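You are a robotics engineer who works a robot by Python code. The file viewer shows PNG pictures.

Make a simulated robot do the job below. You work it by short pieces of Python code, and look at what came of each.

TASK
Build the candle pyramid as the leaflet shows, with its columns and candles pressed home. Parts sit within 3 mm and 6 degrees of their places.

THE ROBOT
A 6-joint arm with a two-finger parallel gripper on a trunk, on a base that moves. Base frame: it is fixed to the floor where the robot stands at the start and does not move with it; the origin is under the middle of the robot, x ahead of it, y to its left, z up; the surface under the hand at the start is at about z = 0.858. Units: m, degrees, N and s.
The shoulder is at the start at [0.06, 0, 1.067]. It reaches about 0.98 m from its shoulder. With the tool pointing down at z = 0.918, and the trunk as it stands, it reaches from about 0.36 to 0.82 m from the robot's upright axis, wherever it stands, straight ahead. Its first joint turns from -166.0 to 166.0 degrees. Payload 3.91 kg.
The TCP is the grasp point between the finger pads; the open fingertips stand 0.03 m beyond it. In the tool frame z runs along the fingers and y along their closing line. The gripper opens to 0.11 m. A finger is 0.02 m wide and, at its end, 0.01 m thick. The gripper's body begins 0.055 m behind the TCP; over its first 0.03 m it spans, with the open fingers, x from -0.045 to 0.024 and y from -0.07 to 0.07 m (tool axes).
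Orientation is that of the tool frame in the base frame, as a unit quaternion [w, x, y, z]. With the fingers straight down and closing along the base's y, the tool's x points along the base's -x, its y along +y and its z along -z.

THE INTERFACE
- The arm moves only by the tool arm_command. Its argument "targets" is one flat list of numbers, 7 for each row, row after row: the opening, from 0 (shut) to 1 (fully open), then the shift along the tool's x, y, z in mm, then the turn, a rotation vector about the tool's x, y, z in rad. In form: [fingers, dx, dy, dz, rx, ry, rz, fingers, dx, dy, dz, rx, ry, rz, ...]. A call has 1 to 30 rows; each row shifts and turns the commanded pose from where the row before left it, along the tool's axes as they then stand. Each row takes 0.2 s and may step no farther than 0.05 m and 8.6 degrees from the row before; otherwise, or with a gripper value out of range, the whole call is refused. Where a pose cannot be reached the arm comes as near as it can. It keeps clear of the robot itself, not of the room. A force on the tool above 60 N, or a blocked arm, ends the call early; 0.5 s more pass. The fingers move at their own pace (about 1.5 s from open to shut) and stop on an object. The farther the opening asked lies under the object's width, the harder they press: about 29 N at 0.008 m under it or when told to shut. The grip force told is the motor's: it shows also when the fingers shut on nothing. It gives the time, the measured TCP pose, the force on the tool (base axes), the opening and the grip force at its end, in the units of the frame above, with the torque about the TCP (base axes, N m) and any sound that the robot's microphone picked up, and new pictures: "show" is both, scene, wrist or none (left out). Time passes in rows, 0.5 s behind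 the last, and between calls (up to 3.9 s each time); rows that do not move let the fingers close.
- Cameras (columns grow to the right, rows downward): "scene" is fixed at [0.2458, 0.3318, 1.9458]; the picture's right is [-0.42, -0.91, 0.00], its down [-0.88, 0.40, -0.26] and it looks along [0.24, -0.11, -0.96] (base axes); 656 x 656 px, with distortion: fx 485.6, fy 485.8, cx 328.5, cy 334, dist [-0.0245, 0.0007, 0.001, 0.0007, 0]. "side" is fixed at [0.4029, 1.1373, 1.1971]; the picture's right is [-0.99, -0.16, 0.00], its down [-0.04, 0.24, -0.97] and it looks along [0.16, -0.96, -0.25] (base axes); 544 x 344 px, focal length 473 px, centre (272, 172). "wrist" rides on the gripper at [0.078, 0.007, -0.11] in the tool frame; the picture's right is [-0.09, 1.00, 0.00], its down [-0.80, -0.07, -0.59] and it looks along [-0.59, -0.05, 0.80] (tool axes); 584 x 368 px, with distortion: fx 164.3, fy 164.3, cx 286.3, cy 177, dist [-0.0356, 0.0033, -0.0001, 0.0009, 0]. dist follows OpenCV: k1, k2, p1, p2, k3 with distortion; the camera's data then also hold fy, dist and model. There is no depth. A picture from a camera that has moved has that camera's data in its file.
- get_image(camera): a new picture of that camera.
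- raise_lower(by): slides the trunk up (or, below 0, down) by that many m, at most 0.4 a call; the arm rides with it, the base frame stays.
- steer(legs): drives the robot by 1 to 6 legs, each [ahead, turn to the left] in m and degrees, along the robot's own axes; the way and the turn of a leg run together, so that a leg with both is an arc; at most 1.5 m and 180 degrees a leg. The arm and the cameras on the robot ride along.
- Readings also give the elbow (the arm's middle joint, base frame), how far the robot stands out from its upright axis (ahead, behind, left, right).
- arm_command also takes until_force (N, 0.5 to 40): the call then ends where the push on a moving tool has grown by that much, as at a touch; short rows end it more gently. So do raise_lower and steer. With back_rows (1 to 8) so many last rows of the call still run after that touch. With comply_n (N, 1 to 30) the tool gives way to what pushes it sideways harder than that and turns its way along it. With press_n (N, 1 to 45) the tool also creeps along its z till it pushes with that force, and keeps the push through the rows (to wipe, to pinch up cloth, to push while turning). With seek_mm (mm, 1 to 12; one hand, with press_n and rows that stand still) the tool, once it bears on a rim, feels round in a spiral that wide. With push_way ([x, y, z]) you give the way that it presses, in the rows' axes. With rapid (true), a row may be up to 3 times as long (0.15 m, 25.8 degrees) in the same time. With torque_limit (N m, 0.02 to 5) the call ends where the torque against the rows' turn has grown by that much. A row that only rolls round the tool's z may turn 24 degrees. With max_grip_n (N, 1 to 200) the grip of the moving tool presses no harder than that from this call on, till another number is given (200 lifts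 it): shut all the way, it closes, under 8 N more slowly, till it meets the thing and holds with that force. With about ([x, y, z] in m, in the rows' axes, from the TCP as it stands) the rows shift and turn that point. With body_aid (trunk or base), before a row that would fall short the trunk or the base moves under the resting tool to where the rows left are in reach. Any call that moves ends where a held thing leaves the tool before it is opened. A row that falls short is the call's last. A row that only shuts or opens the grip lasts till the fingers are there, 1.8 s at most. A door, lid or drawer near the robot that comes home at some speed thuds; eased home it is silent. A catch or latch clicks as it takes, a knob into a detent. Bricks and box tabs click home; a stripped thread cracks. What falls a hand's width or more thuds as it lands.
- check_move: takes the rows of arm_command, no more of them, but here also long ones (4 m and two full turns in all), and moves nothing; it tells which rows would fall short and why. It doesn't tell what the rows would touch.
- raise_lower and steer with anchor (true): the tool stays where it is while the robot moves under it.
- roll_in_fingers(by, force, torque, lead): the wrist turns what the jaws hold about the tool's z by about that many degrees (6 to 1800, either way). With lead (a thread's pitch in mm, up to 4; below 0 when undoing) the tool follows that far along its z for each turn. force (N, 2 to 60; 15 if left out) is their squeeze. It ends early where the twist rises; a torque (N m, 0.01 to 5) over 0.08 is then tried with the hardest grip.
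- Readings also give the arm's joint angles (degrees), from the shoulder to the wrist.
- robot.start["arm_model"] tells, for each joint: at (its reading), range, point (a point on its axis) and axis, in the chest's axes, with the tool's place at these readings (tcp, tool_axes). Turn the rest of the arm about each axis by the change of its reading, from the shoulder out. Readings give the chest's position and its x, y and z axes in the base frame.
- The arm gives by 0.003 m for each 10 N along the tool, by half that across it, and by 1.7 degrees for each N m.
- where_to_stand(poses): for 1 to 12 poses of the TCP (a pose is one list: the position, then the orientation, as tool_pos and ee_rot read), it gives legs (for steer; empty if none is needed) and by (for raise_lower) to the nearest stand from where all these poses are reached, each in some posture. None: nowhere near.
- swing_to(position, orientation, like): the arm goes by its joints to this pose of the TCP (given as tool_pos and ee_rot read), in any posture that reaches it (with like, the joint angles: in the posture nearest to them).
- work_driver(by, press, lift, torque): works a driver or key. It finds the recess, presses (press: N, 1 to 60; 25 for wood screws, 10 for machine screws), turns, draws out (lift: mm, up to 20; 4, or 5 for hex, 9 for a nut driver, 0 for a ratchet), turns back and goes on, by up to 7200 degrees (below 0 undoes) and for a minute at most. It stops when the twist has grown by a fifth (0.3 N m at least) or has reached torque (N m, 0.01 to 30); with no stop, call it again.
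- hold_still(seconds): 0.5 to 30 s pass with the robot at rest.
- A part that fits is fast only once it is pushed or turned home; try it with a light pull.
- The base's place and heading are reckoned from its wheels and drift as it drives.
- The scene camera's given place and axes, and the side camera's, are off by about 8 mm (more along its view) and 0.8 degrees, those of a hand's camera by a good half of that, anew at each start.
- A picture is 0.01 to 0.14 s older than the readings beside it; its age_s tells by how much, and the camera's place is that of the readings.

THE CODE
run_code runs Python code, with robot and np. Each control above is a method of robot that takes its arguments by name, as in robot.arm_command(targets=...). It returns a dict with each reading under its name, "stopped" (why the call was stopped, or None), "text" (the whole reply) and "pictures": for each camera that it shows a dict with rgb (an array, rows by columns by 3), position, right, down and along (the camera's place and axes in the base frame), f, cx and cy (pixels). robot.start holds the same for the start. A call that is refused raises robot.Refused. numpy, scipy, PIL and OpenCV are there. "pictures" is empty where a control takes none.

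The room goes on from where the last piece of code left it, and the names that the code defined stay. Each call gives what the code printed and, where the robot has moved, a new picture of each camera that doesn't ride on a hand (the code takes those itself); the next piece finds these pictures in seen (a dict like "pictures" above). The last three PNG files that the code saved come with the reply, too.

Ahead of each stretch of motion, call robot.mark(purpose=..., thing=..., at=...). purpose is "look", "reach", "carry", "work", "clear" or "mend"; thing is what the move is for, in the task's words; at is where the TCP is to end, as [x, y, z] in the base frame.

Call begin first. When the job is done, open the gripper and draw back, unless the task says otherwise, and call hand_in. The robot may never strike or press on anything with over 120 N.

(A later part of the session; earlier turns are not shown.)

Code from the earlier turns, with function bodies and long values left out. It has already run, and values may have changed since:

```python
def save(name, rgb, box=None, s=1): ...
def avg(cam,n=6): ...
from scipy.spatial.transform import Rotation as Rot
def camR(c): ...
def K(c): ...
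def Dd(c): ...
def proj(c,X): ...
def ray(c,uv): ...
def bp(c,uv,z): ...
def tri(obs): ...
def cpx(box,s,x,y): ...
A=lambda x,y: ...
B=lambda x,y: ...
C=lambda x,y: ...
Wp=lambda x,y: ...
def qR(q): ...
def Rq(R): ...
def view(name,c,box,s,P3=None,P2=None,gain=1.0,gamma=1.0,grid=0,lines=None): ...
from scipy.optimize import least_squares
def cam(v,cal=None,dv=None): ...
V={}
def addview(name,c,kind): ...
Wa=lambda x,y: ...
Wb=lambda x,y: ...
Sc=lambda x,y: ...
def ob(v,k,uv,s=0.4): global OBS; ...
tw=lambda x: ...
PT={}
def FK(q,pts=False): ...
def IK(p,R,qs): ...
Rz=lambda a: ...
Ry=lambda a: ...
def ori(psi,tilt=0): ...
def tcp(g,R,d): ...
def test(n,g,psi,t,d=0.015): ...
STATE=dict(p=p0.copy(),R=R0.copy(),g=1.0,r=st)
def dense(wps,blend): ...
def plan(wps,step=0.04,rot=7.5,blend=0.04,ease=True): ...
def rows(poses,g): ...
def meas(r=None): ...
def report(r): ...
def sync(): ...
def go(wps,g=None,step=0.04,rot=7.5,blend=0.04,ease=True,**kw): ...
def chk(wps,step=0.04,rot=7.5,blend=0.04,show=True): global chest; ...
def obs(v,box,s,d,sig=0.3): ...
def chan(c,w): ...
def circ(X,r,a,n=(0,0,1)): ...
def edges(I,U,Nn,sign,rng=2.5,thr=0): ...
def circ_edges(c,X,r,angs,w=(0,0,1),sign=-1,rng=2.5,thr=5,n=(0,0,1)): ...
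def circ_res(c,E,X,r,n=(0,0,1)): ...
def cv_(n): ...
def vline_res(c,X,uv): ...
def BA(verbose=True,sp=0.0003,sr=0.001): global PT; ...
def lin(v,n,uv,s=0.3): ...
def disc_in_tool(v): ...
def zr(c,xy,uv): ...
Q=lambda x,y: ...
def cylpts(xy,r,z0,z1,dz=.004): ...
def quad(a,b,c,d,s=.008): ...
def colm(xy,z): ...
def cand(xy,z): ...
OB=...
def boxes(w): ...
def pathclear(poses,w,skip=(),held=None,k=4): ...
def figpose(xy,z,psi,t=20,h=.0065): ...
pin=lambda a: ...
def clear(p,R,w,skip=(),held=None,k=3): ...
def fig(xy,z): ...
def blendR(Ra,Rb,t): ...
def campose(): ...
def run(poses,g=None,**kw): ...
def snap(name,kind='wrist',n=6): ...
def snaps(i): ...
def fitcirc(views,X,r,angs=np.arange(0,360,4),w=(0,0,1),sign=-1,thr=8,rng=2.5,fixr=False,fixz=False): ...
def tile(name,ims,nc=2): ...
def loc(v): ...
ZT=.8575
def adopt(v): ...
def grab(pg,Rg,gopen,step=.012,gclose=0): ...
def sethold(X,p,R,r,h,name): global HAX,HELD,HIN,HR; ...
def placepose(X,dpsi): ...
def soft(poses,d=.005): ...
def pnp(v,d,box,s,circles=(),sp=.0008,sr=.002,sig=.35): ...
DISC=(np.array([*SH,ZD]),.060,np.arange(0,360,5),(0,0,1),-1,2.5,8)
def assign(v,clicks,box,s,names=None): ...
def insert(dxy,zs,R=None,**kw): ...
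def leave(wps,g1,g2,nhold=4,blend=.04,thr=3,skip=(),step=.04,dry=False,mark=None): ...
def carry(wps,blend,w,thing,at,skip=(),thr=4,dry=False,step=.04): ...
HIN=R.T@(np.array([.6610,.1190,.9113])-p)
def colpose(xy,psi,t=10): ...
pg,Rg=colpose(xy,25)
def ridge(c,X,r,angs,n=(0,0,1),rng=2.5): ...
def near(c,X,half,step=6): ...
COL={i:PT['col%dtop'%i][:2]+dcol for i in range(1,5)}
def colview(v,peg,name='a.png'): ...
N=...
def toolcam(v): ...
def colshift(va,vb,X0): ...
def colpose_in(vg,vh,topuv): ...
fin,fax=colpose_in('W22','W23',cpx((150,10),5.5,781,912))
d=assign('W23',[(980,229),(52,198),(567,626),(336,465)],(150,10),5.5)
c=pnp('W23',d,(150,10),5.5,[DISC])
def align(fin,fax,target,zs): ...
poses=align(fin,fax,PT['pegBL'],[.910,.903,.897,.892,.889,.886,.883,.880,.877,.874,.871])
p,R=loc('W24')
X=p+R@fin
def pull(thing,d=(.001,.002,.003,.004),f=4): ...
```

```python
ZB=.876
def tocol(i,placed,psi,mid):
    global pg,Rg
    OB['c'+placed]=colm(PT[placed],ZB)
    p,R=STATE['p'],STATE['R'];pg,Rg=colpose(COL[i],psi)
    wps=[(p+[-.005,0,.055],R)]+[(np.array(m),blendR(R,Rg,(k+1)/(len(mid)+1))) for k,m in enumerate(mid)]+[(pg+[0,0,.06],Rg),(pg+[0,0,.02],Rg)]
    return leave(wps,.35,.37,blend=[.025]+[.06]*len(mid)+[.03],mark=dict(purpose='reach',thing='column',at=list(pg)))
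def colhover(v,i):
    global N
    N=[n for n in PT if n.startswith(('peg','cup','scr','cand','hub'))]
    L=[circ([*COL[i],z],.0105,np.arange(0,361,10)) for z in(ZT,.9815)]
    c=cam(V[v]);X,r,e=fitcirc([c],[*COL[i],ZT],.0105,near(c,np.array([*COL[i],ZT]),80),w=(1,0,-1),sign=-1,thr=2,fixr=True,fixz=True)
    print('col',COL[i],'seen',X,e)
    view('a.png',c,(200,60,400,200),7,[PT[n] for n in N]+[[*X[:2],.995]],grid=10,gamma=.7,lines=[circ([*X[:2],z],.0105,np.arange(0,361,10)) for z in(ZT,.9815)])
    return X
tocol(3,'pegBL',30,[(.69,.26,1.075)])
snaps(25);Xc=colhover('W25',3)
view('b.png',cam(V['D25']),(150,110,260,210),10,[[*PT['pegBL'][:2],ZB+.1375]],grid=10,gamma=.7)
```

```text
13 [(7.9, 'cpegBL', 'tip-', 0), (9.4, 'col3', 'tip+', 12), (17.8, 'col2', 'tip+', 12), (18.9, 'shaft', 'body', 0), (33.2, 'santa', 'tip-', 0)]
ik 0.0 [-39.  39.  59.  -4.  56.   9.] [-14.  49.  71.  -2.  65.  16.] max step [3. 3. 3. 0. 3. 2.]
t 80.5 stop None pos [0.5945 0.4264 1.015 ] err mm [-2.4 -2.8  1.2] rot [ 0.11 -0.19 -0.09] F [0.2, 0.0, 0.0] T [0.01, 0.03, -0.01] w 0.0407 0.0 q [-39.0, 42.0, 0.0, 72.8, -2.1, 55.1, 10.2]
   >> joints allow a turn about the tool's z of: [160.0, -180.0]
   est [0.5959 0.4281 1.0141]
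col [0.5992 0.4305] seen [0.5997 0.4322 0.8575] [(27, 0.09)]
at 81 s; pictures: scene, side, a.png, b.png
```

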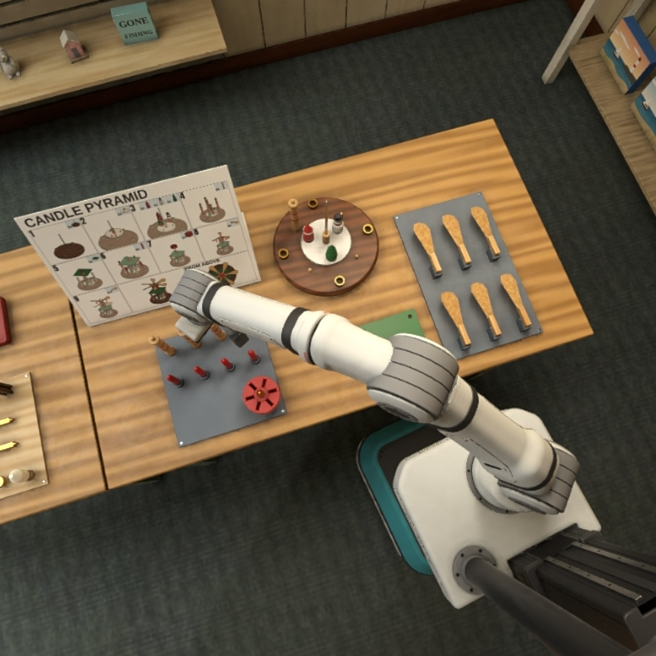

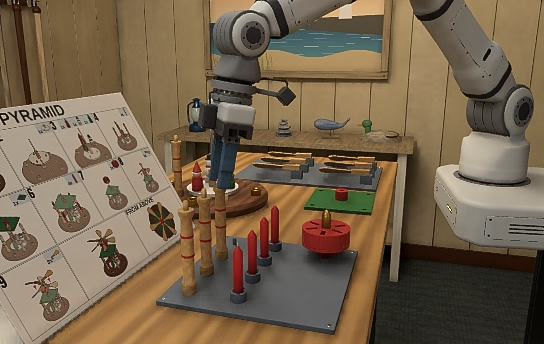

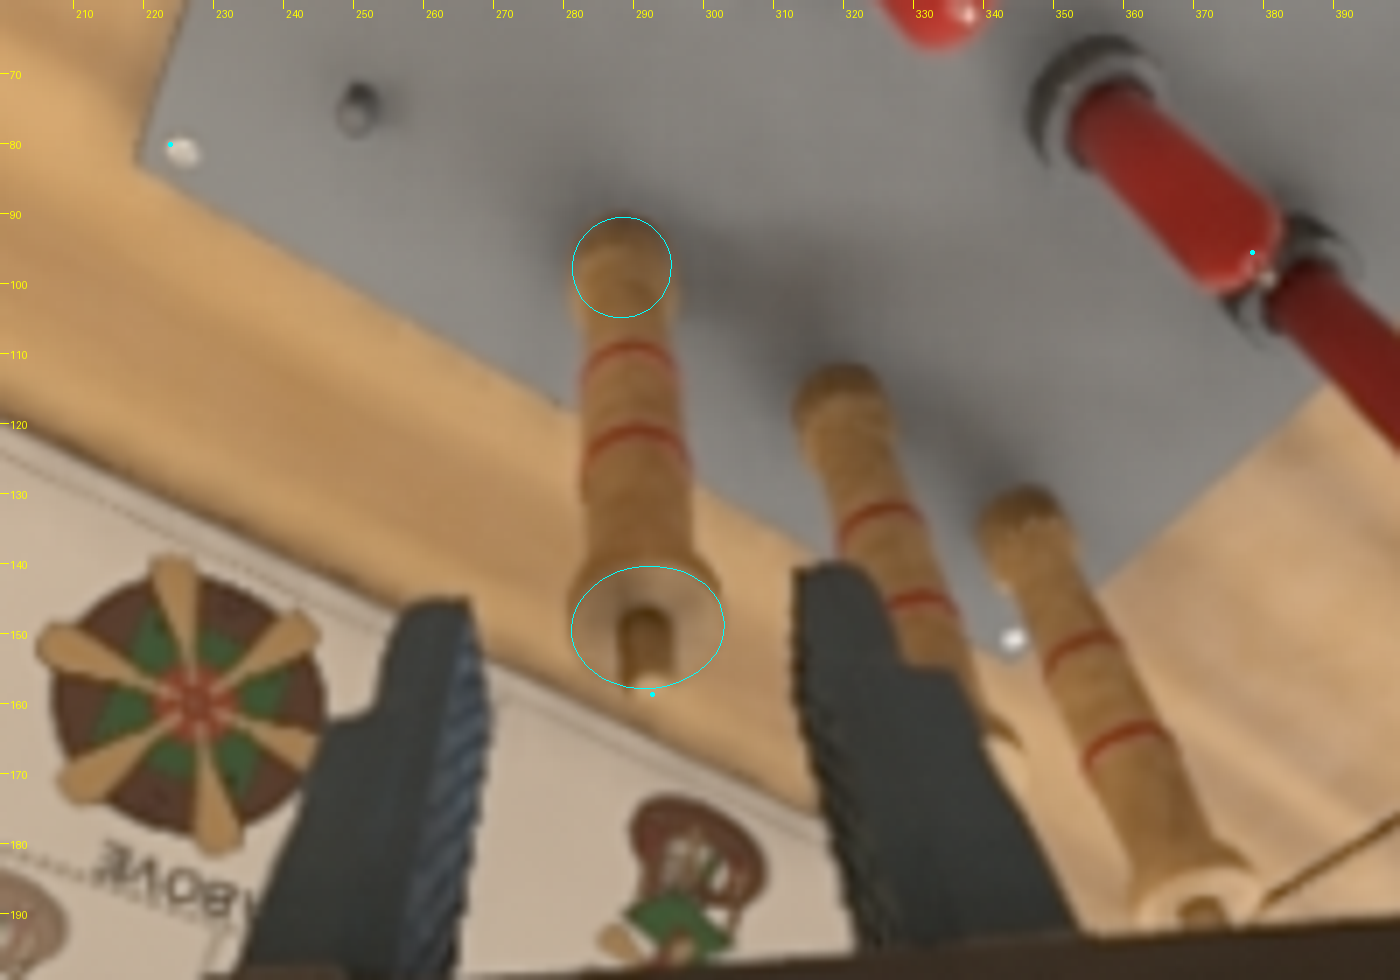

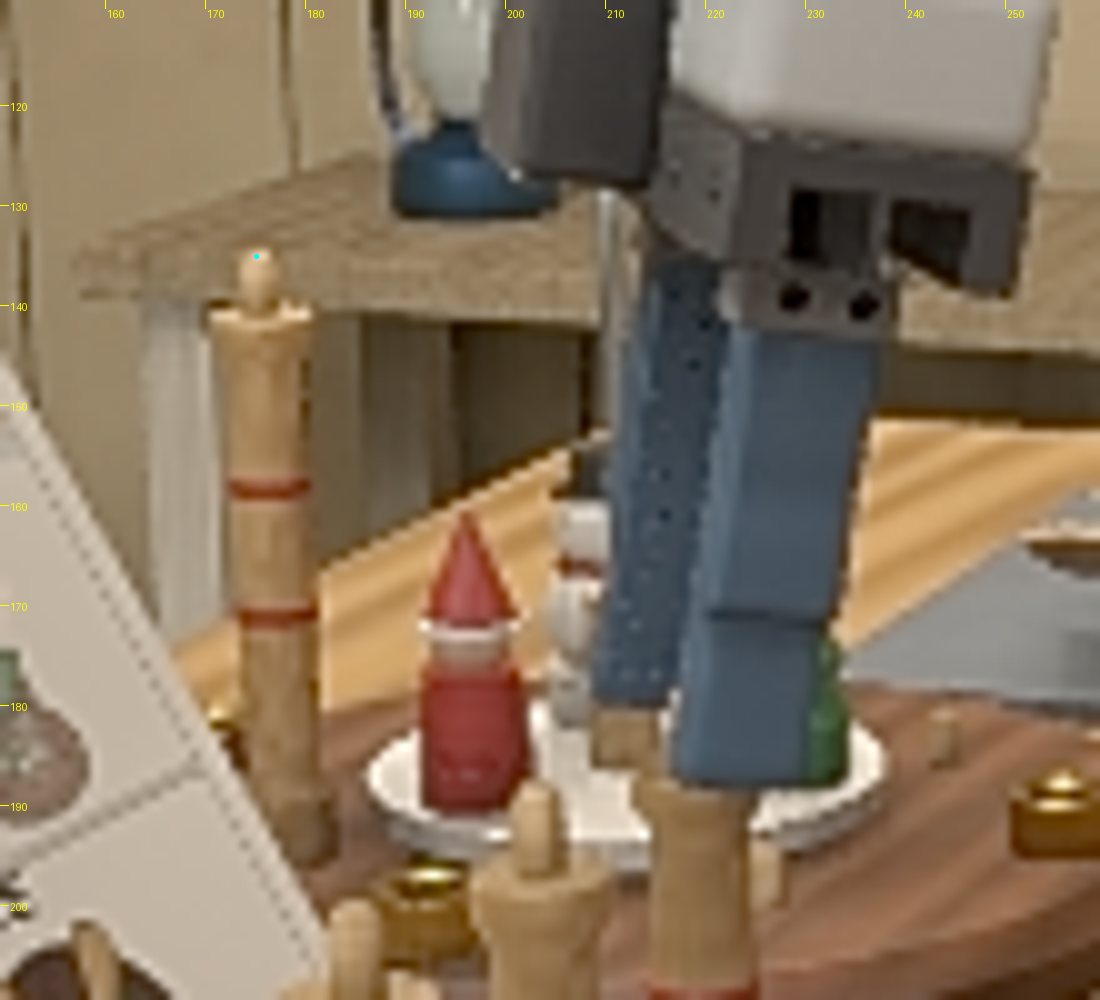

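```python
c=cam(V['W25']);T=bp(c,cpx((200,60),7,646,683),.995)[0];print(T)
xy=(T[:2]*2+Xc[:2])/3
pg,Rg=colpose(xy,30);grab(pg,Rg,.37);snaps(26)
p,R=loc('W26');sethold([*Xc[:2],ZT],p,R,.011,.139,'col3')
ph,Rh=placepose([*PT['pegBR'][:2],.916],-30)
wps=[(p+[0,0,.10],R),(np.array([.63,.10,ph[2]+.07]),Rz(-25)@R),(ph+[-.02,-.02,.06],Rh),(ph+[0,0,.025],Rh),(ph,Rh)]
if carry(wps,[.04,.08,.04,.02],.0204,'column',ph-[0,0,.04]):
    snaps(27)
    N=[n for n in PT if n.startswith(('peg','cup','scr','rh','bs'))]
    colview('W27','pegBR')
```

```text
[0.5983 0.4305 0.995 ]
t 82.5 stop None pos [0.5987 0.4296 0.9929] err mm [ 2.2 -0.1 -0.9] rot [ 0.19 -0.18  0.4 ] F [-0.4, -0.3, -0.9] T [0.01, 0.05, 0.0] w 0.0204 28.6 q [-39.1, 43.8, 0.0, 73.0, -2.0, 53.2, 9.8]
   >> joints allow a turn about the tool's z of: [160.0, -180.0]
   est [0.5972 0.4299 0.9937]
in hand [0.0205 0.0006 0.1347]
18 [(14.1, 'snow', 'held', 17), (23.4, 'col2', 'tip+', 0), (25.8, 'tree', 'held', 12), (27.0, 'pegBR', 'held', 17), (28.8, 'shaft', 'tip+', 13), (30.1, 'disc', 'held', 17)]
ik 0.0 [-39.  23.  67.  -2.  54.   3.] [-4. 44. 88. -1. 65. 10.] max step [4. 5. 7. 0. 4. 1.]
t 86.6 stop None pos [0.75   0.0495 1.0524] err mm [1.  0.7 0.2] rot [-0.25 -0.04 -0.03] F [0.4, 0.6, -0.5] T [0.0, -0.02, 0.01] w 0.0204 29.1 q [-4.3, 41.5, 0.0, 67.7, -0.9, 60.7, 4.5]
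   >> joints allow a turn about the tool's z of: [160.0, -170.0]
   est [0.7492 0.0493 1.0525]
at 87 s; pictures: scene, side, a.png
```

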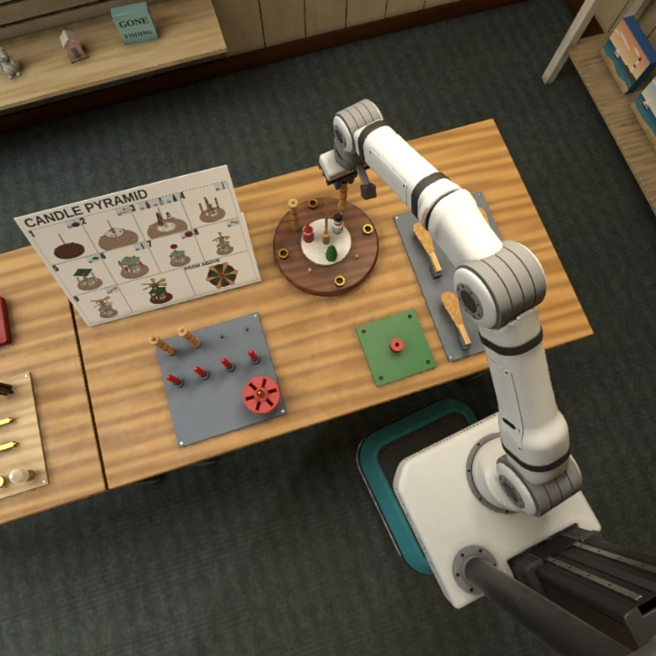

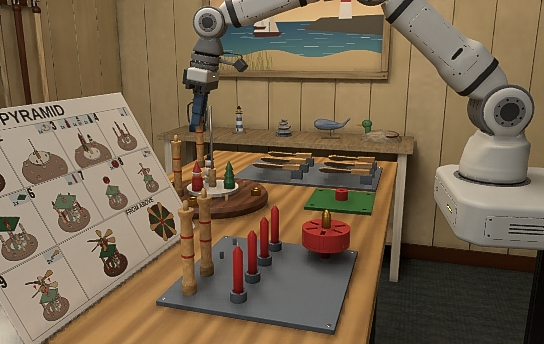

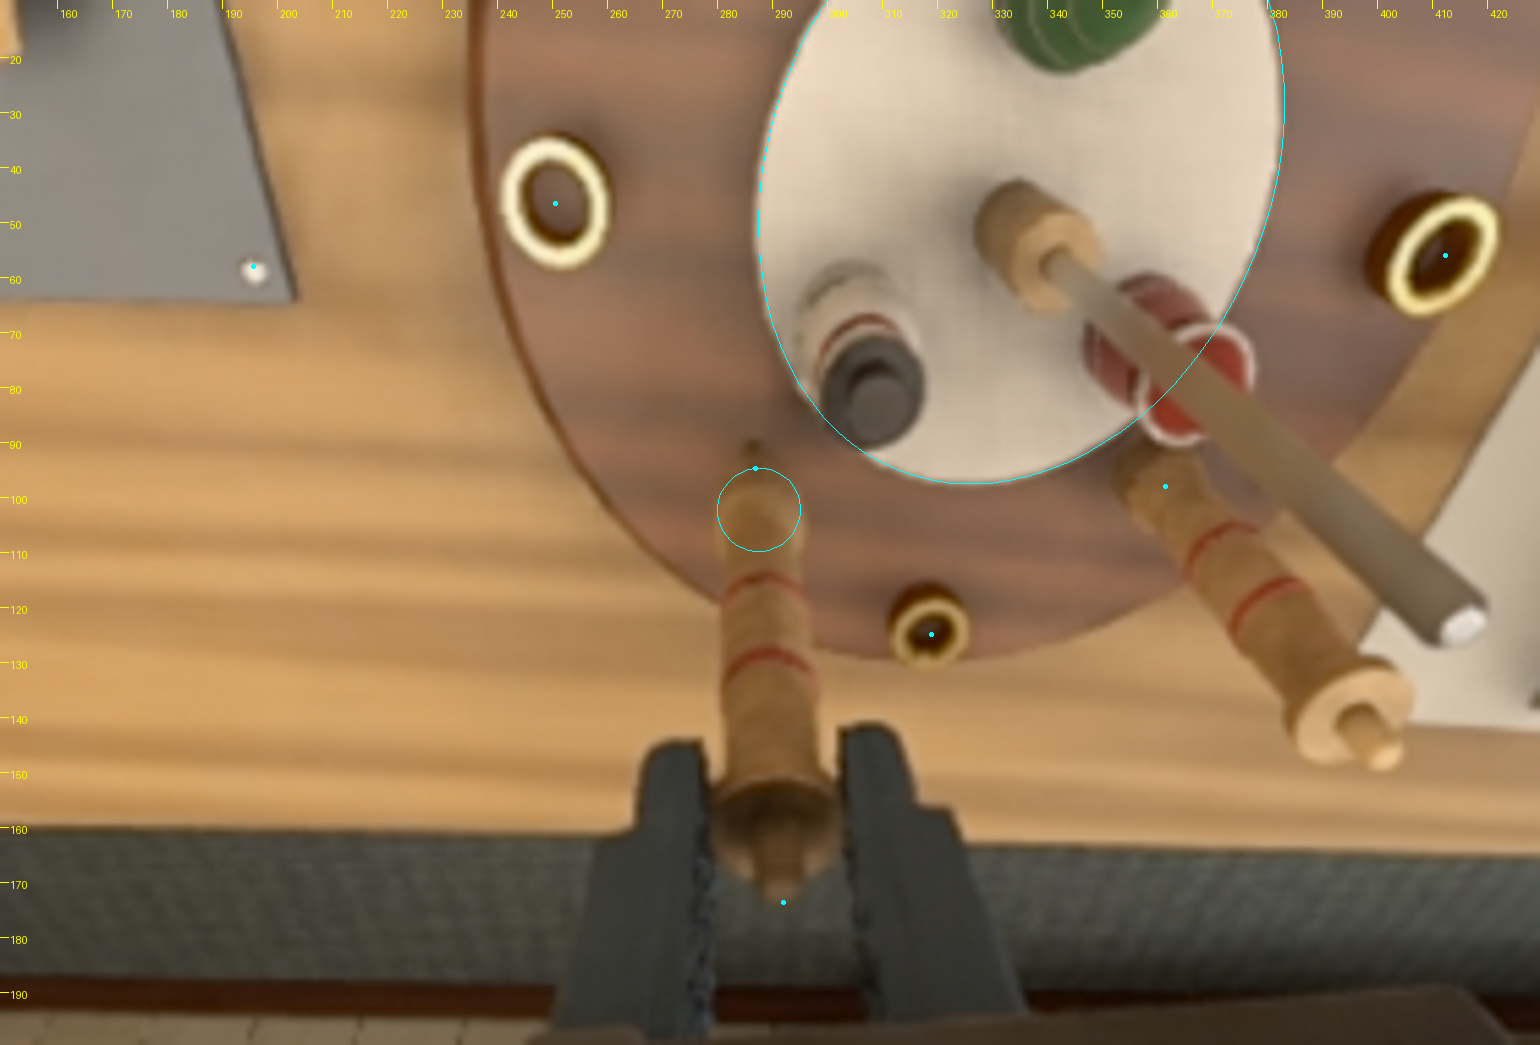

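```python
fin,fax=colpose_in('W26','W27',cpx((150,10),5.5,779,890))
d=assign('W27',[(555,203),(1443,255),(930,634),(255,271)],(150,10),5.5);d['shaft_top']=(1464,625)
c=pnp('W27',d,(150,10),5.5,[DISC]);adopt('W27');p,R=loc('W27');obs('W27',(150,10),5.5,d,.35)
print('foot',p+R@fin,'axis',R@fax,'peg',PT['pegBR'])
X=p+R@fin
view('a.png',c,(265,80,315,185),10,[PT['pegBR'],X+R@fax*.1375],grid=5,gamma=.7,lines=[circ(X,.0105,np.arange(0,361,10)),circ([*PT['pegBR'][:2],.876],.004,np.arange(0,361,20))])
```

```text
foot at grip [ 0.0218 -0.0004  0.1344] [(27, 0.02)] ring shifts mm [[ 0.01 -0.14]
 [ 0.02  0.06]]
top [-0.0008 -0.0004 -0.0012] lean mm [-1.2 -0.4]
W27 dv [-0.06 -0.33  0.42] [ 0.24  0.09 -0.06] {'cupright': [-0.2, 0.4], 'cupleft': [-0.4, -0.0], 'cupback': [0.0, 0.0], 'bs3': [-0.5, -0.4], 'shaft_top': [-0.2, -0.0]} [(52, 0.17)]
foot [0.7507 0.0487 0.9167] axis [-0.0075 -0.0015  1.    ] peg [0.7524 0.0489 0.8886]
at 87 s; pictures: a.png
```

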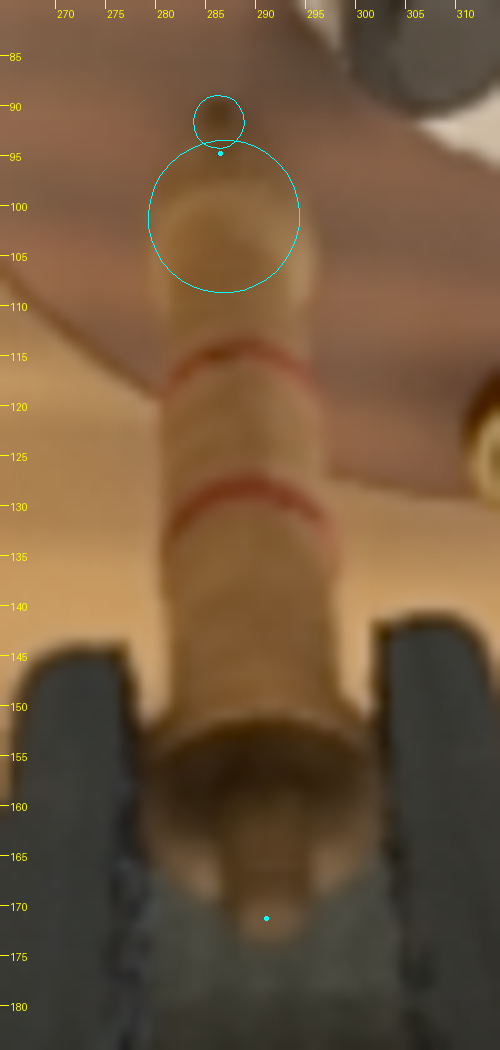

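```python
def presscol(peg):
    poses=align(fin,fax,PT[peg],[.910,.903,.897,.892,.889,.886,.883,.880,.877,.874,.871,.869])
    r=run(poses,0,until_force=10,comply_n=3);X=STATE['p']+STATE['R']@fin;print('foot',X)
    if 'snap' in r['text'] and X[2]<.879: pull('column',f=5)
presscol('pegBR')
```

```text
t 89.8 stop stopped in row 12: the force on the tool changed by as much as was asked; the commanded pose now lies on the row's line, as far along as the tool got pos [0.7516 0.0479 1.0126] err mm [-0.2 -1.4  7.4] rot [-0.14 -0.11  0.18] F [-0.1, -1.2, 0.8] T [-0.01, -0.04, 0.01] w 0.0204 29.3 q [-4.2, 43.9, 0.0, 69.8, -0.9, 56.6, 4.5]
   >> joints allow a turn about the tool's z of: [160.0, -170.0] | heard: snap | stopped in row 12: the force on the tool changed by as much as was asked; the commanded pose now lies on the row's line, as far along as the tool got
   est [0.7516 0.0479 1.0122]
foot [0.7525 0.0472 0.876 ]
t 91.2 stop stopped in row 4: the force on the tool changed by as much as was asked; the commanded pose now lies on the row's line, as far along as the tool got pos [0.7519 0.0479 1.0126] err mm [ 0.3 -0.  -3.6] rot [-0.01  0.14  0.03] F [-0.1, 0.4, -1.6] T [0.0, 0.03, 0.03] w 0.0204 28.9 q [-4.2, 44.0, 0.0, 69.6, -0.8, 56.9, 4.4]
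   >> joints allow a turn about the tool's z of: [160.0, -170.0] | stopped in row 4: the force on the tool changed by as much as was asked; the commanded pose now lies on the row's line, as far along as the tool got
   est [0.7518 0.048  1.0121]
   rose -0.1 mm
at 91 s; pictures: scene, side
```

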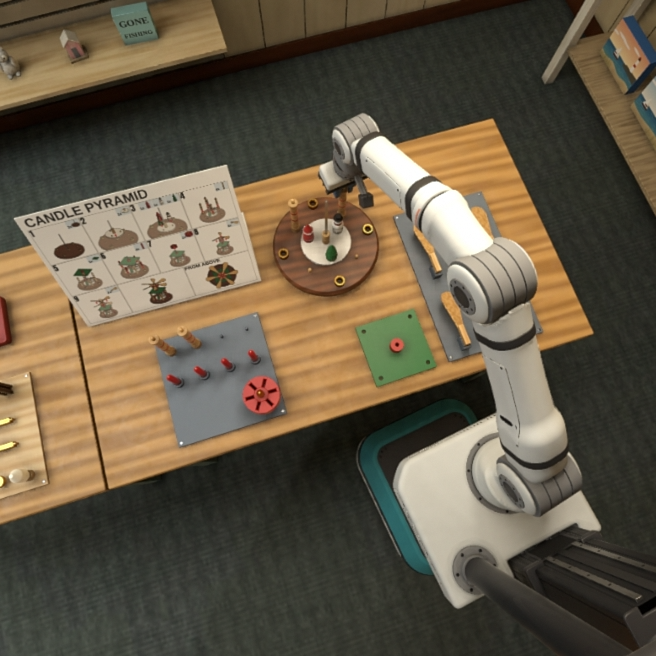

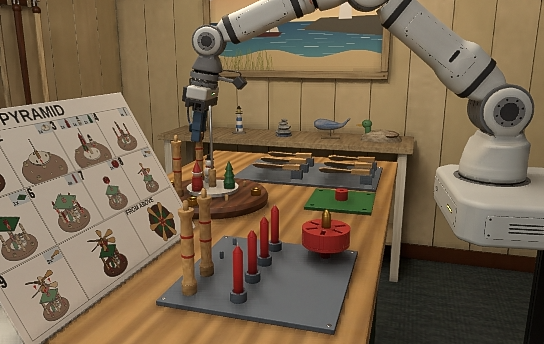

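```python
tocol(2,'pegBR',38,[(.64,.08,1.085),(.61,.30,1.08)])
snaps(28);Xc=colhover('W28',2)
```

```text
18 [(7.4, 'cpegBR', 'tip+', 0), (9.4, 'col2', 'tip+', 17), (10.4, 'shaft', 'body', 0), (21.3, 'col1', 'tip+', 17), (30.4, 'snow', 'tip+', 0)]
ik 0.0 [-42.  25.  56.  -1.  55.  -4.] [-4. 50. 91.  1. 66.  5.] max step [4. 6. 8. 1. 3. 3.]
t 95.8 stop None pos [0.6066 0.4883 1.0143] err mm [1.3 1.  0.5] rot [ 0.17 -0.25 -0.04] F [0.2, -0.8, -0.1] T [0.04, 0.02, 0.02] w 0.0409 0.0 q [-42.0, 50.4, 0.0, 57.4, -0.9, 62.0, 4.4]
   >> joints allow a turn about the tool's z of: [160.0, -170.0]
   est [0.606  0.488  1.0136]
col [0.6074 0.4889] seen [0.6064 0.4891 0.8575] [(27, 0.01)]
at 96 s; pictures: scene, side, a.png
```

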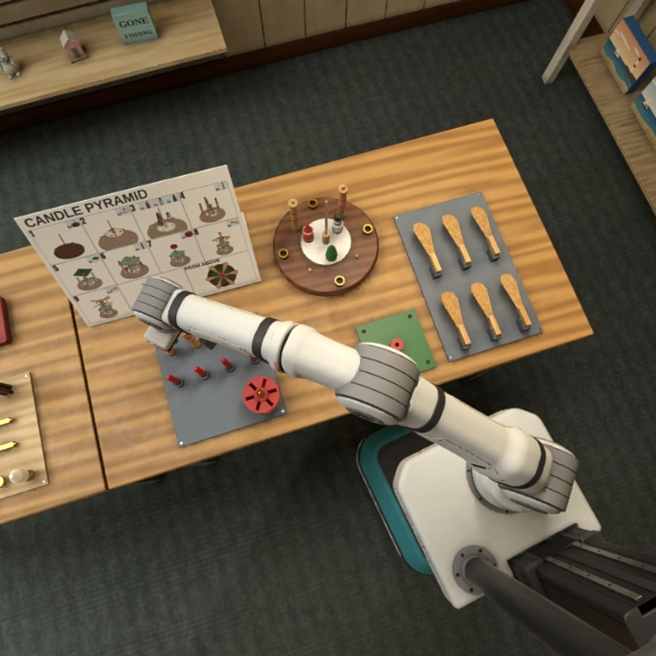

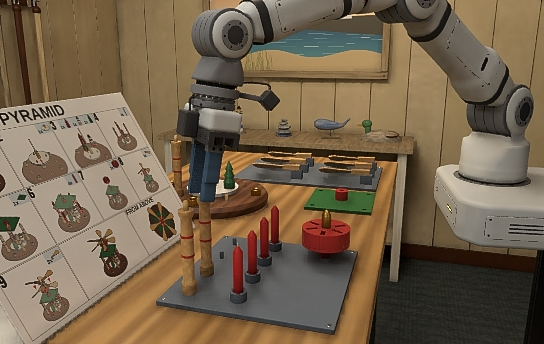

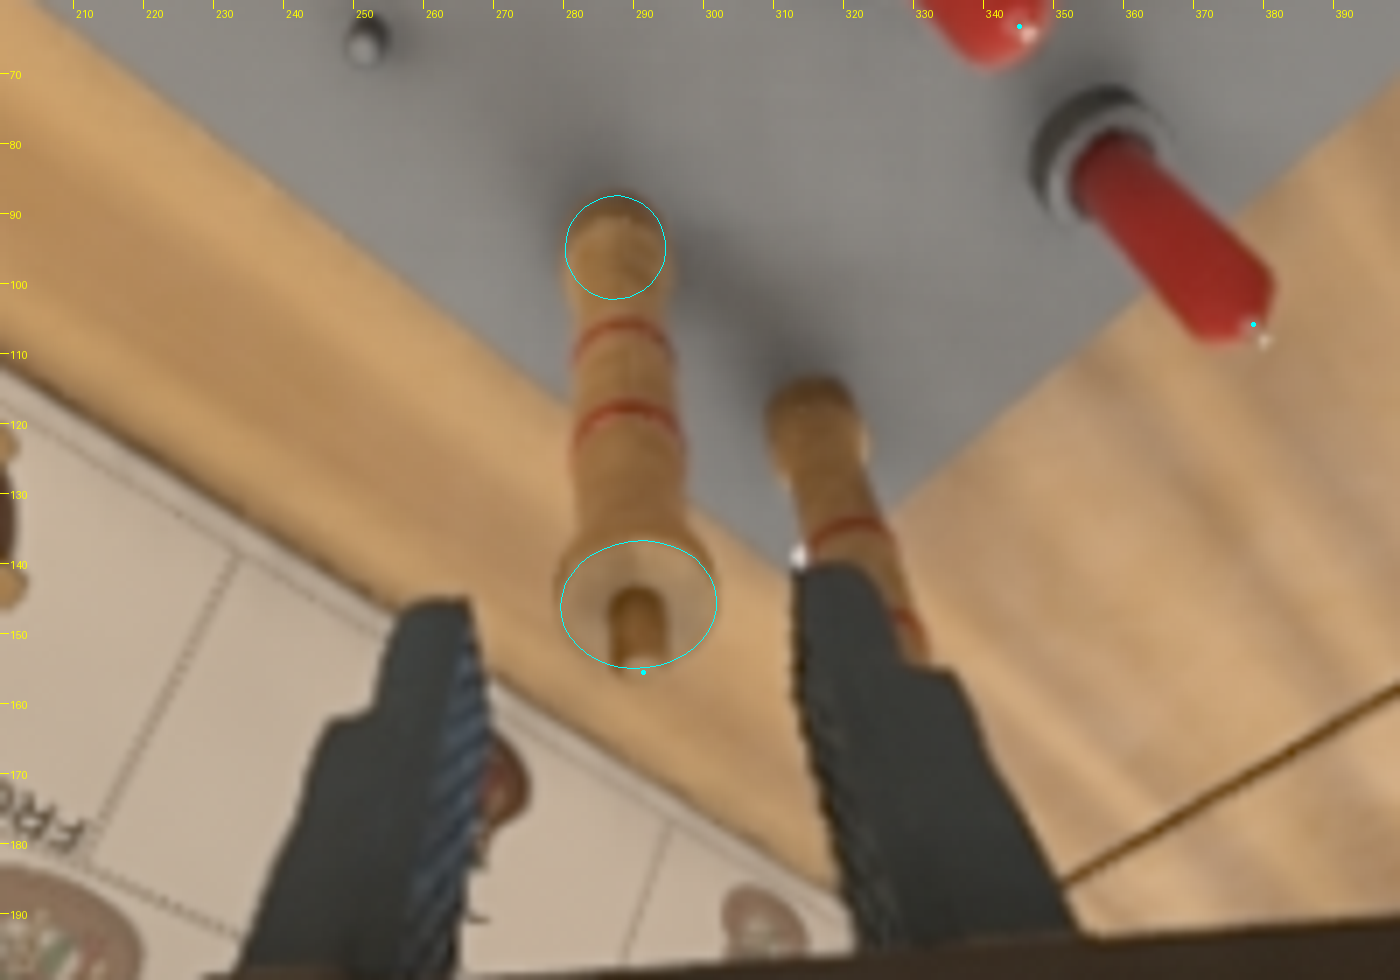

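```python
c=cam(V['W28']);T=bp(c,cpx((200,60),7,640,668),.995)[0];print(T)
xy=(T[:2]*2+Xc[:2])/3
pg,Rg=colpose(xy,38);grab(pg,Rg,.37);snaps(29)
p,R=loc('W29');sethold([*Xc[:2],ZT],p,R,.011,.139,'col2')
ph,Rh=placepose([*PT['pegFR'][:2],.916],-28)
wps=[(p+[0,0,.07],R),(np.array([.595,.17,ph[2]+.025]),Rz(-20)@R),(ph+[-.005,0,.022],Rh),(ph,Rh)]
if carry(wps,[.035,.08,.02],.0204,'column',ph-[0,0,.04]):
    snaps(30)
    N=[n for n in PT if n.startswith(('peg','cup','scr','rh','bs'))]
    colview('W30','pegFR')
```

```text
[0.606  0.4884 0.995 ]
t 97.5 stop None pos [0.6043 0.4875 0.994 ] err mm [0.2 0.5 0.2] rot [ 0.17 -0.25 -0.04] F [1.4, 0.6, 0.3] T [-0.01, 0.02, 0.02] w 0.0206 29.1 q [-42.0, 50.8, 0.0, 59.7, -0.9, 59.2, 4.4]
   >> joints allow a turn about the tool's z of: [160.0, -170.0]
   est [0.6044 0.4874 0.9939]
in hand [0.0212 0.0001 0.1347]
16 [(20.9, 'tree', 'held', 13), (26.2, 'col1', 'tip+', 0), (27.0, 'pegFR', 'held', 15), (30.3, 'disc', 'held', 15), (50.3, 'cand2', 'held', 0), (50.4, 'cupfront', 'held', 13)]
ik 0.0 [-42.  22.  56.  -1.  49.  -4.] [-6. 51. 96.  1. 66.  5.] max step [4. 4. 8. 0. 4. 1.]
t 101.2 stop None pos [0.636  0.063  1.0513] err mm [ 0.5 -0.7 -1.1] rot [-0.05 -0.05 -0.2 ] F [-0.1, -0.1, -0.4] T [-0.01, -0.01, 0.01] w 0.0205 29.0 q [-6.1, 25.5, 0.0, 95.2, 0.8, 49.2, -4.3]
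   >> joints allow a turn about the tool's z of: [170.0, -160.0]
   est [0.6361 0.0633 1.0521]
at 101 s; pictures: scene, side, a.png
```

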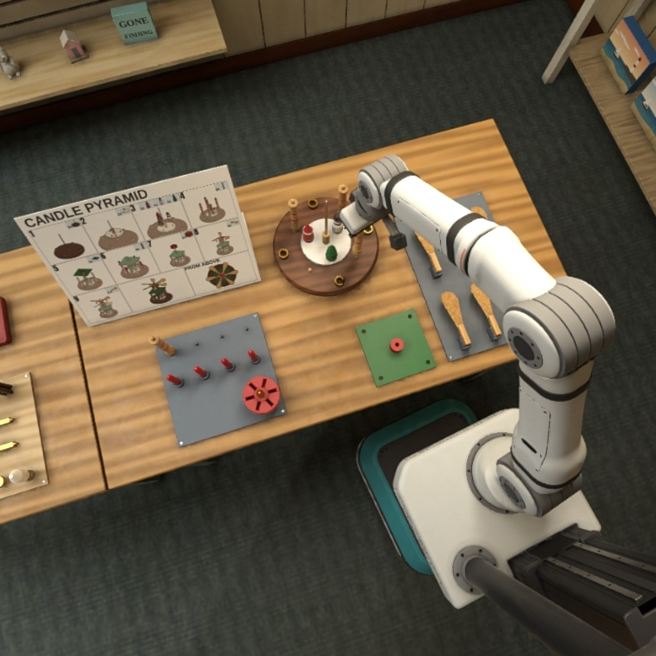

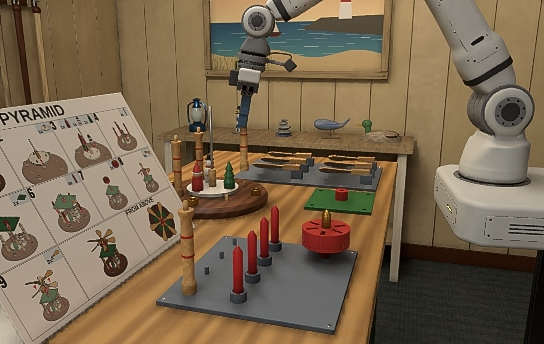

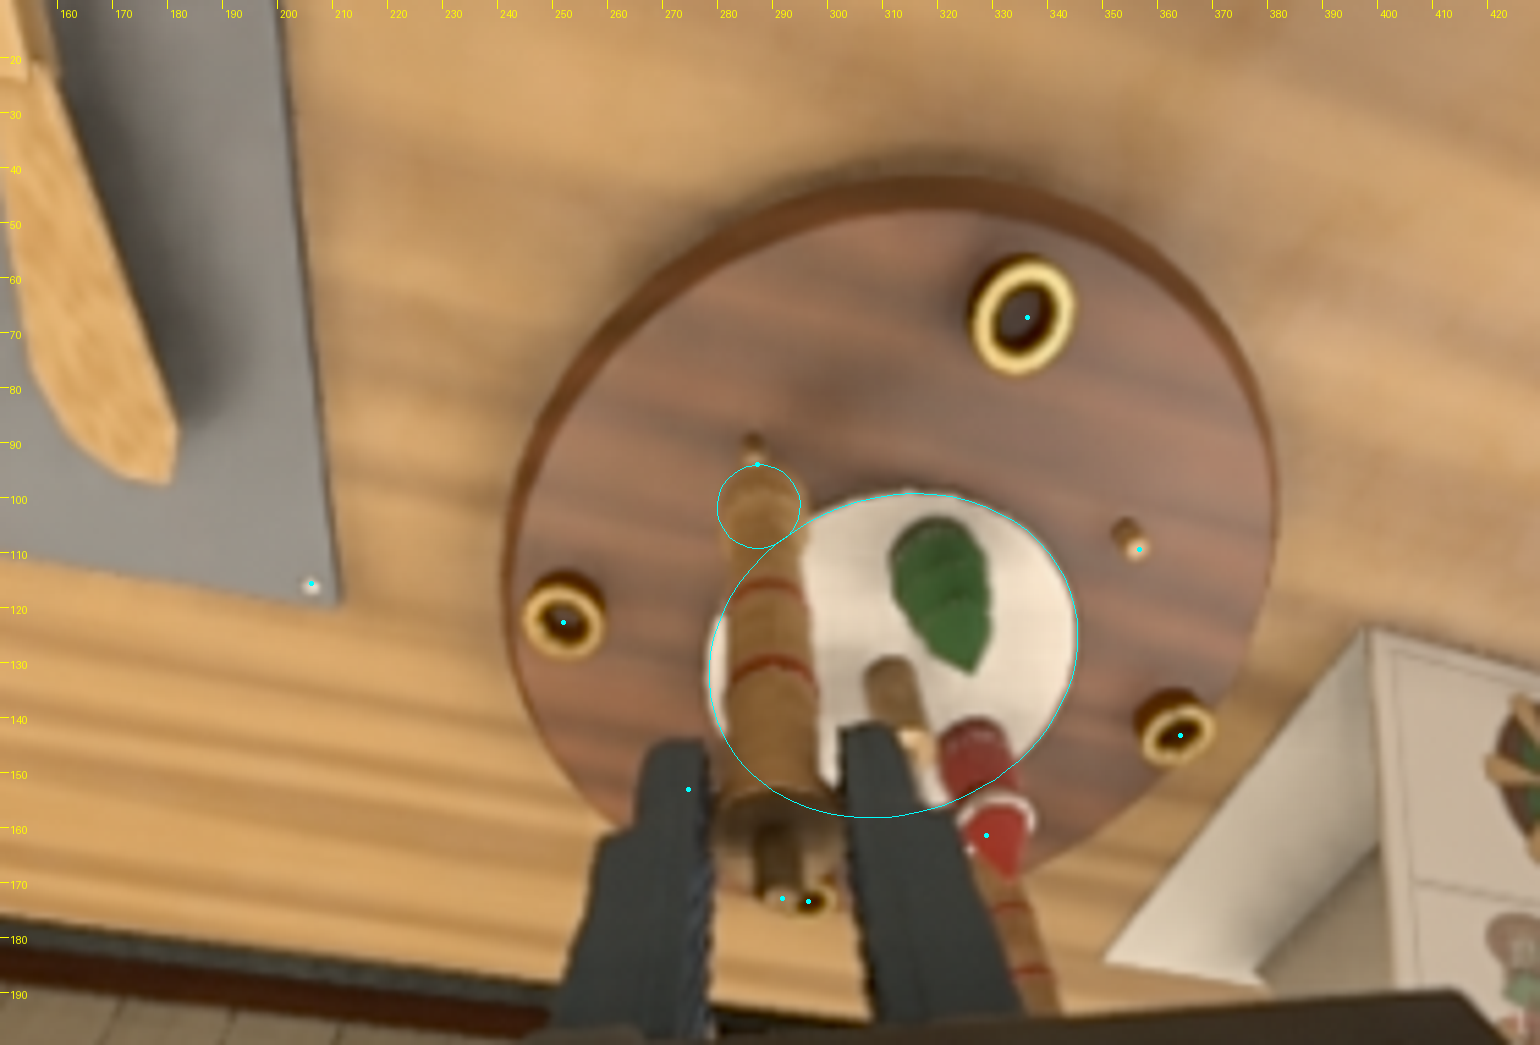

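```python
fin,fax=colpose_in('W29','W30',cpx((150,10),5.5,781,899))
d=assign('W30',[(1024,318),(564,622),(1177,735),(1137,549),(311,586)],(150,10),5.5)
c=pnp('W30',d,(150,10),5.5,[DISC]);adopt('W30');p,R=loc('W30');obs('W30',(150,10),5.5,d,.35)
X=p+R@fin;print('foot',X,'axis',R@fax,'peg',PT['pegFR'],proj(c,[*PT['pegFR'][:2],.882]),cpx((150,10),5.5,754,450))
if np.linalg.norm(X[:2]-PT['pegFR'][:2])<.003: presscol('pegFR')
```

```text
foot at grip [0.0209 0.0008 0.1348] [(27, 0.1)] ring shifts mm [[ 0.1  -0.13]
 [-0.01  0.13]]
top [-0.0029 -0.0002 -0.0007] lean mm [ 0.2 -0.8]
W30 dv [-0.22  0.56  0.64] [ 0.04  0.01 -0.01] {'cupfront': [-0.0, -0.1], 'cupright': [-0.4, 0.0], 'cupleft': [0.1, -0.1], 'pegFL': [-0.1, 0.0], 'bs3': [-0.1, -0.5]} [(49, 0.11)]
foot [0.6387 0.065  0.9164] axis [-0.0013 -0.0063  1.    ] peg [0.6381 0.0641 0.8883] [[286.7004  92.2936]] [286.5909  91.3182]
t 104.4 stop stopped in row 12: the force on the tool changed by as much as was asked; the commanded pose now lies on the row's line, as far along as the tool got pos [0.6355 0.0631 1.0118] err mm [ 0.1 -0.8  6.4] rot [-0.19  0.06 -0.2 ] F [-2.3, 0.4, 1.3] T [0.0, 0.03, -0.04] w 0.0205 29.2 q [-6.2, 28.2, 0.0, 97.8, 0.2, 44.0, -3.8]
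   >> joints allow a turn about the tool's z of: [170.0, -170.0] | heard: snap | stopped in row 12: the force on the tool changed by as much as was asked; the commanded pose now lies on the row's line, as far along as the tool got
   est [0.6361 0.0637 1.0114]
foot [0.6386 0.0634 0.875 ]
t 105.8 stop stopped in row 4: the force on the tool changed by as much as was asked; the commanded pose now lies on the row's line, as far along as the tool got pos [0.6357 0.0627 1.0118] err mm [-0.4 -1.  -3.6] rot [ 0.03 -0.02  0.03] F [0.0, -1.2, 0.8] T [-0.03, 0.05, 0.0] w 0.0205 28.8 q [-6.2, 28.2, 0.0, 97.9, 0.0, 43.9, -3.8]
   >> joints allow a turn about the tool's z of: [170.0, -170.0] | stopped in row 4: the force on the tool changed by as much as was asked; the commanded pose now lies on the row's line, as far along as the tool got
   est [0.6363 0.0633 1.0114]
   rose -0.0 mm
at 106 s; pictures: scene, side
```

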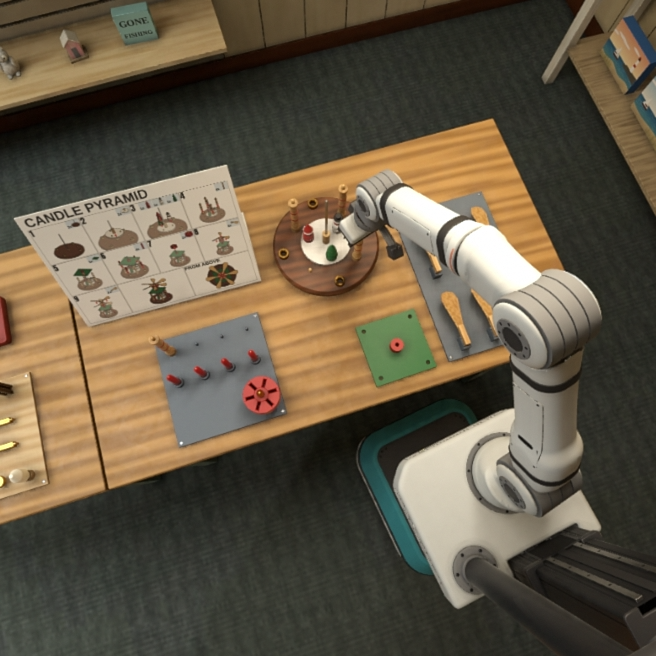

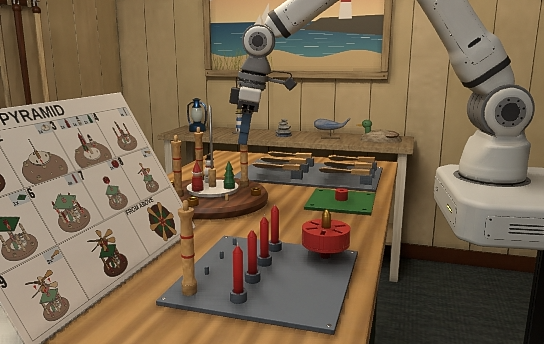

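```python
OB['cpegFR']=colm(PT['pegFR'],ZB)
p,R=STATE['p'],STATE['R'];pg,Rg=colpose(COL[1],44,13)
wps=[(p+[-.005,0,.05],R),(np.array([.59,.30,1.06]),blendR(R,Rg,.6)),(pg+[-.005,-.005,.048],Rg),(pg+[0,0,.02],Rg)]
_=leave(wps,.35,.37,blend=[.025,.08,.02],mark=dict(purpose='reach',thing='column',at=list(pg)))
snaps(31);Xc=colhover('W31',1)
```

```text
17 [(7.5, 'cpegFR', 'tip+', 0), (9.4, 'col1', 'tip+', 16), (33.7, 'tree', 'tip+', 0), (40.9, 'shaft', 'box', 0), (60.7, 'cand1', 'tip+', 16)]
ik 0.0 [-45.  24.  42.  -0.  44.  -4.] [-6. 58. 98.  0. 67.  1.] max step [ 4.  6. 10.  0.  4.  1.]
t 110.1 stop None pos [0.6116 0.5456 1.0129] err mm [-0.5 -0.7 -0.7] rot [-0.12 -0.43 -0.06] F [0.1, -0.1, 0.5] T [-0.02, -0.01, 0.0] w 0.0403 0.1 q [-44.8, 58.0, 0.0, 42.9, -0.6, 65.8, 0.9]
   >> joints allow a turn about the tool's z of: [170.0, -170.0]
   est [0.6121 0.5462 1.0135]
col [0.6145 0.5487] seen [0.6133 0.5494 0.8575] [(27, 0.11)]
at 110 s; pictures: scene, side, a.png
```

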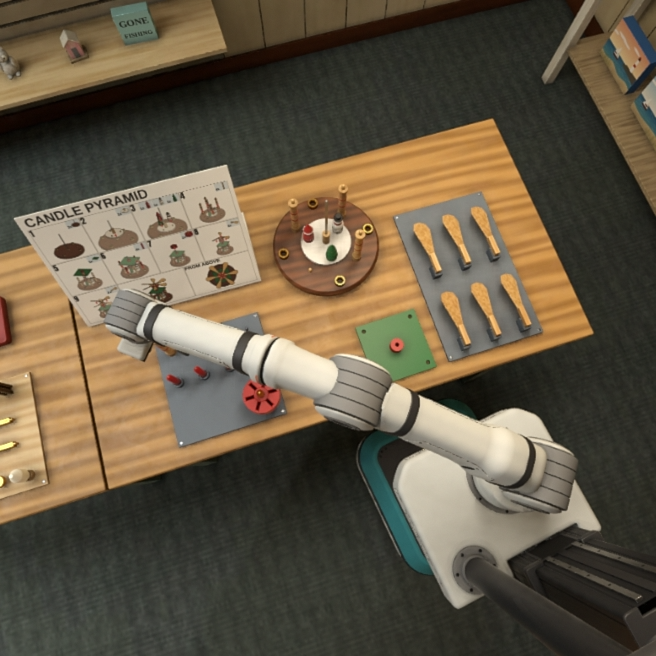

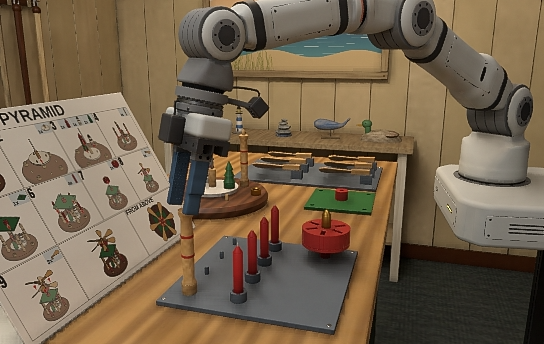

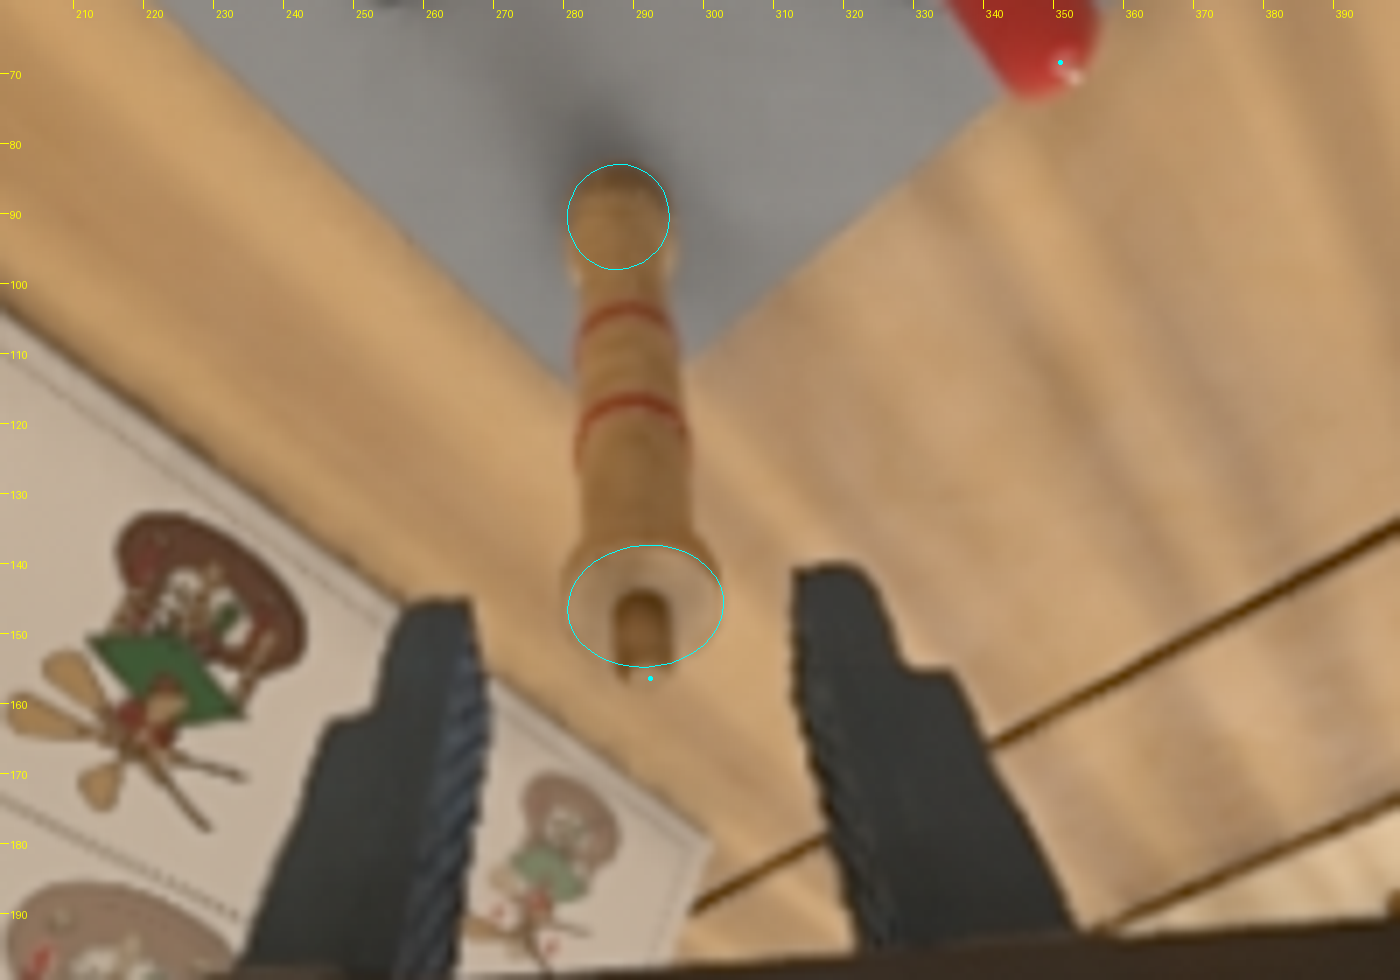

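```python
c=cam(V['W31']);T=bp(c,cpx((200,60),7,645,676),.995)[0];print(T)
xy=(T[:2]*2+Xc[:2])/3
pg,Rg=colpose(xy,44,13);grab(pg,Rg,.37);snaps(32)
p,R=loc('W32');sethold([*Xc[:2],ZT],p,R,.011,.139,'col1')
ph,Rh=placepose([*PT['pegFL'][:2],.916],-34)
wps=[(p+[0,0,.048],R),(np.array([.615,.33,ph[2]+.025]),Rz(-18)@R),(ph+[-.005,.005,.022],Rh),(ph,Rh)]
if carry(wps,[.02,.08,.02],.0204,'column',ph-[0,0,.04]):
    snaps(33)
    N=[n for n in PT if n.startswith(('peg','cup','scr','rh','bs'))]
    colview('W33','pegFL')
```

```text
[0.6135 0.5486 0.995 ]
t 112.0 stop None pos [0.611  0.5466 0.9933] err mm [ 0.   0.1 -0.3] rot [ 0.23 -0.04 -0.1 ] F [0.1, 0.0, -0.3] T [-0.01, -0.02, 0.01] w 0.0207 28.9 q [-44.7, 58.6, 0.0, 44.8, -0.1, 63.4, 0.8]
   >> joints allow a turn about the tool's z of: [170.0, -170.0]
   est [0.6112 0.5469 0.9935]
in hand [0.0276 0.0002 0.1332]
14 [(27.0, 'pegFL', 'held', 13), (30.3, 'disc', 'held', 13), (37.4, 'tree', 'held', 13), (46.7, 'shaft', 'body', 13), (49.8, 'cand1', 'held', 0), (53.2, 'santa', 'held', 13)]
ik 0.0 [-45.  28.  43.  -2.  48.   1.] [-17.  59.  90.  -0.  68.   9.] max step [ 3.  6. 10.  0.  4.  1.]
t 115.3 stop None pos [0.6474 0.1787 1.053 ] err mm [-2.7  0.4  1. ] rot [ 0.2  -0.07  0.08] F [-1.0, 1.1, -0.2] T [0.05, -0.02, 0.01] w 0.0207 29.1 q [-17.4, 29.0, 0.0, 89.8, -2.0, 48.2, 8.4]
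   >> joints allow a turn about the tool's z of: [160.0, -180.0]
   est [0.6494 0.1786 1.0526]
at 115 s; pictures: scene, side, a.png
```

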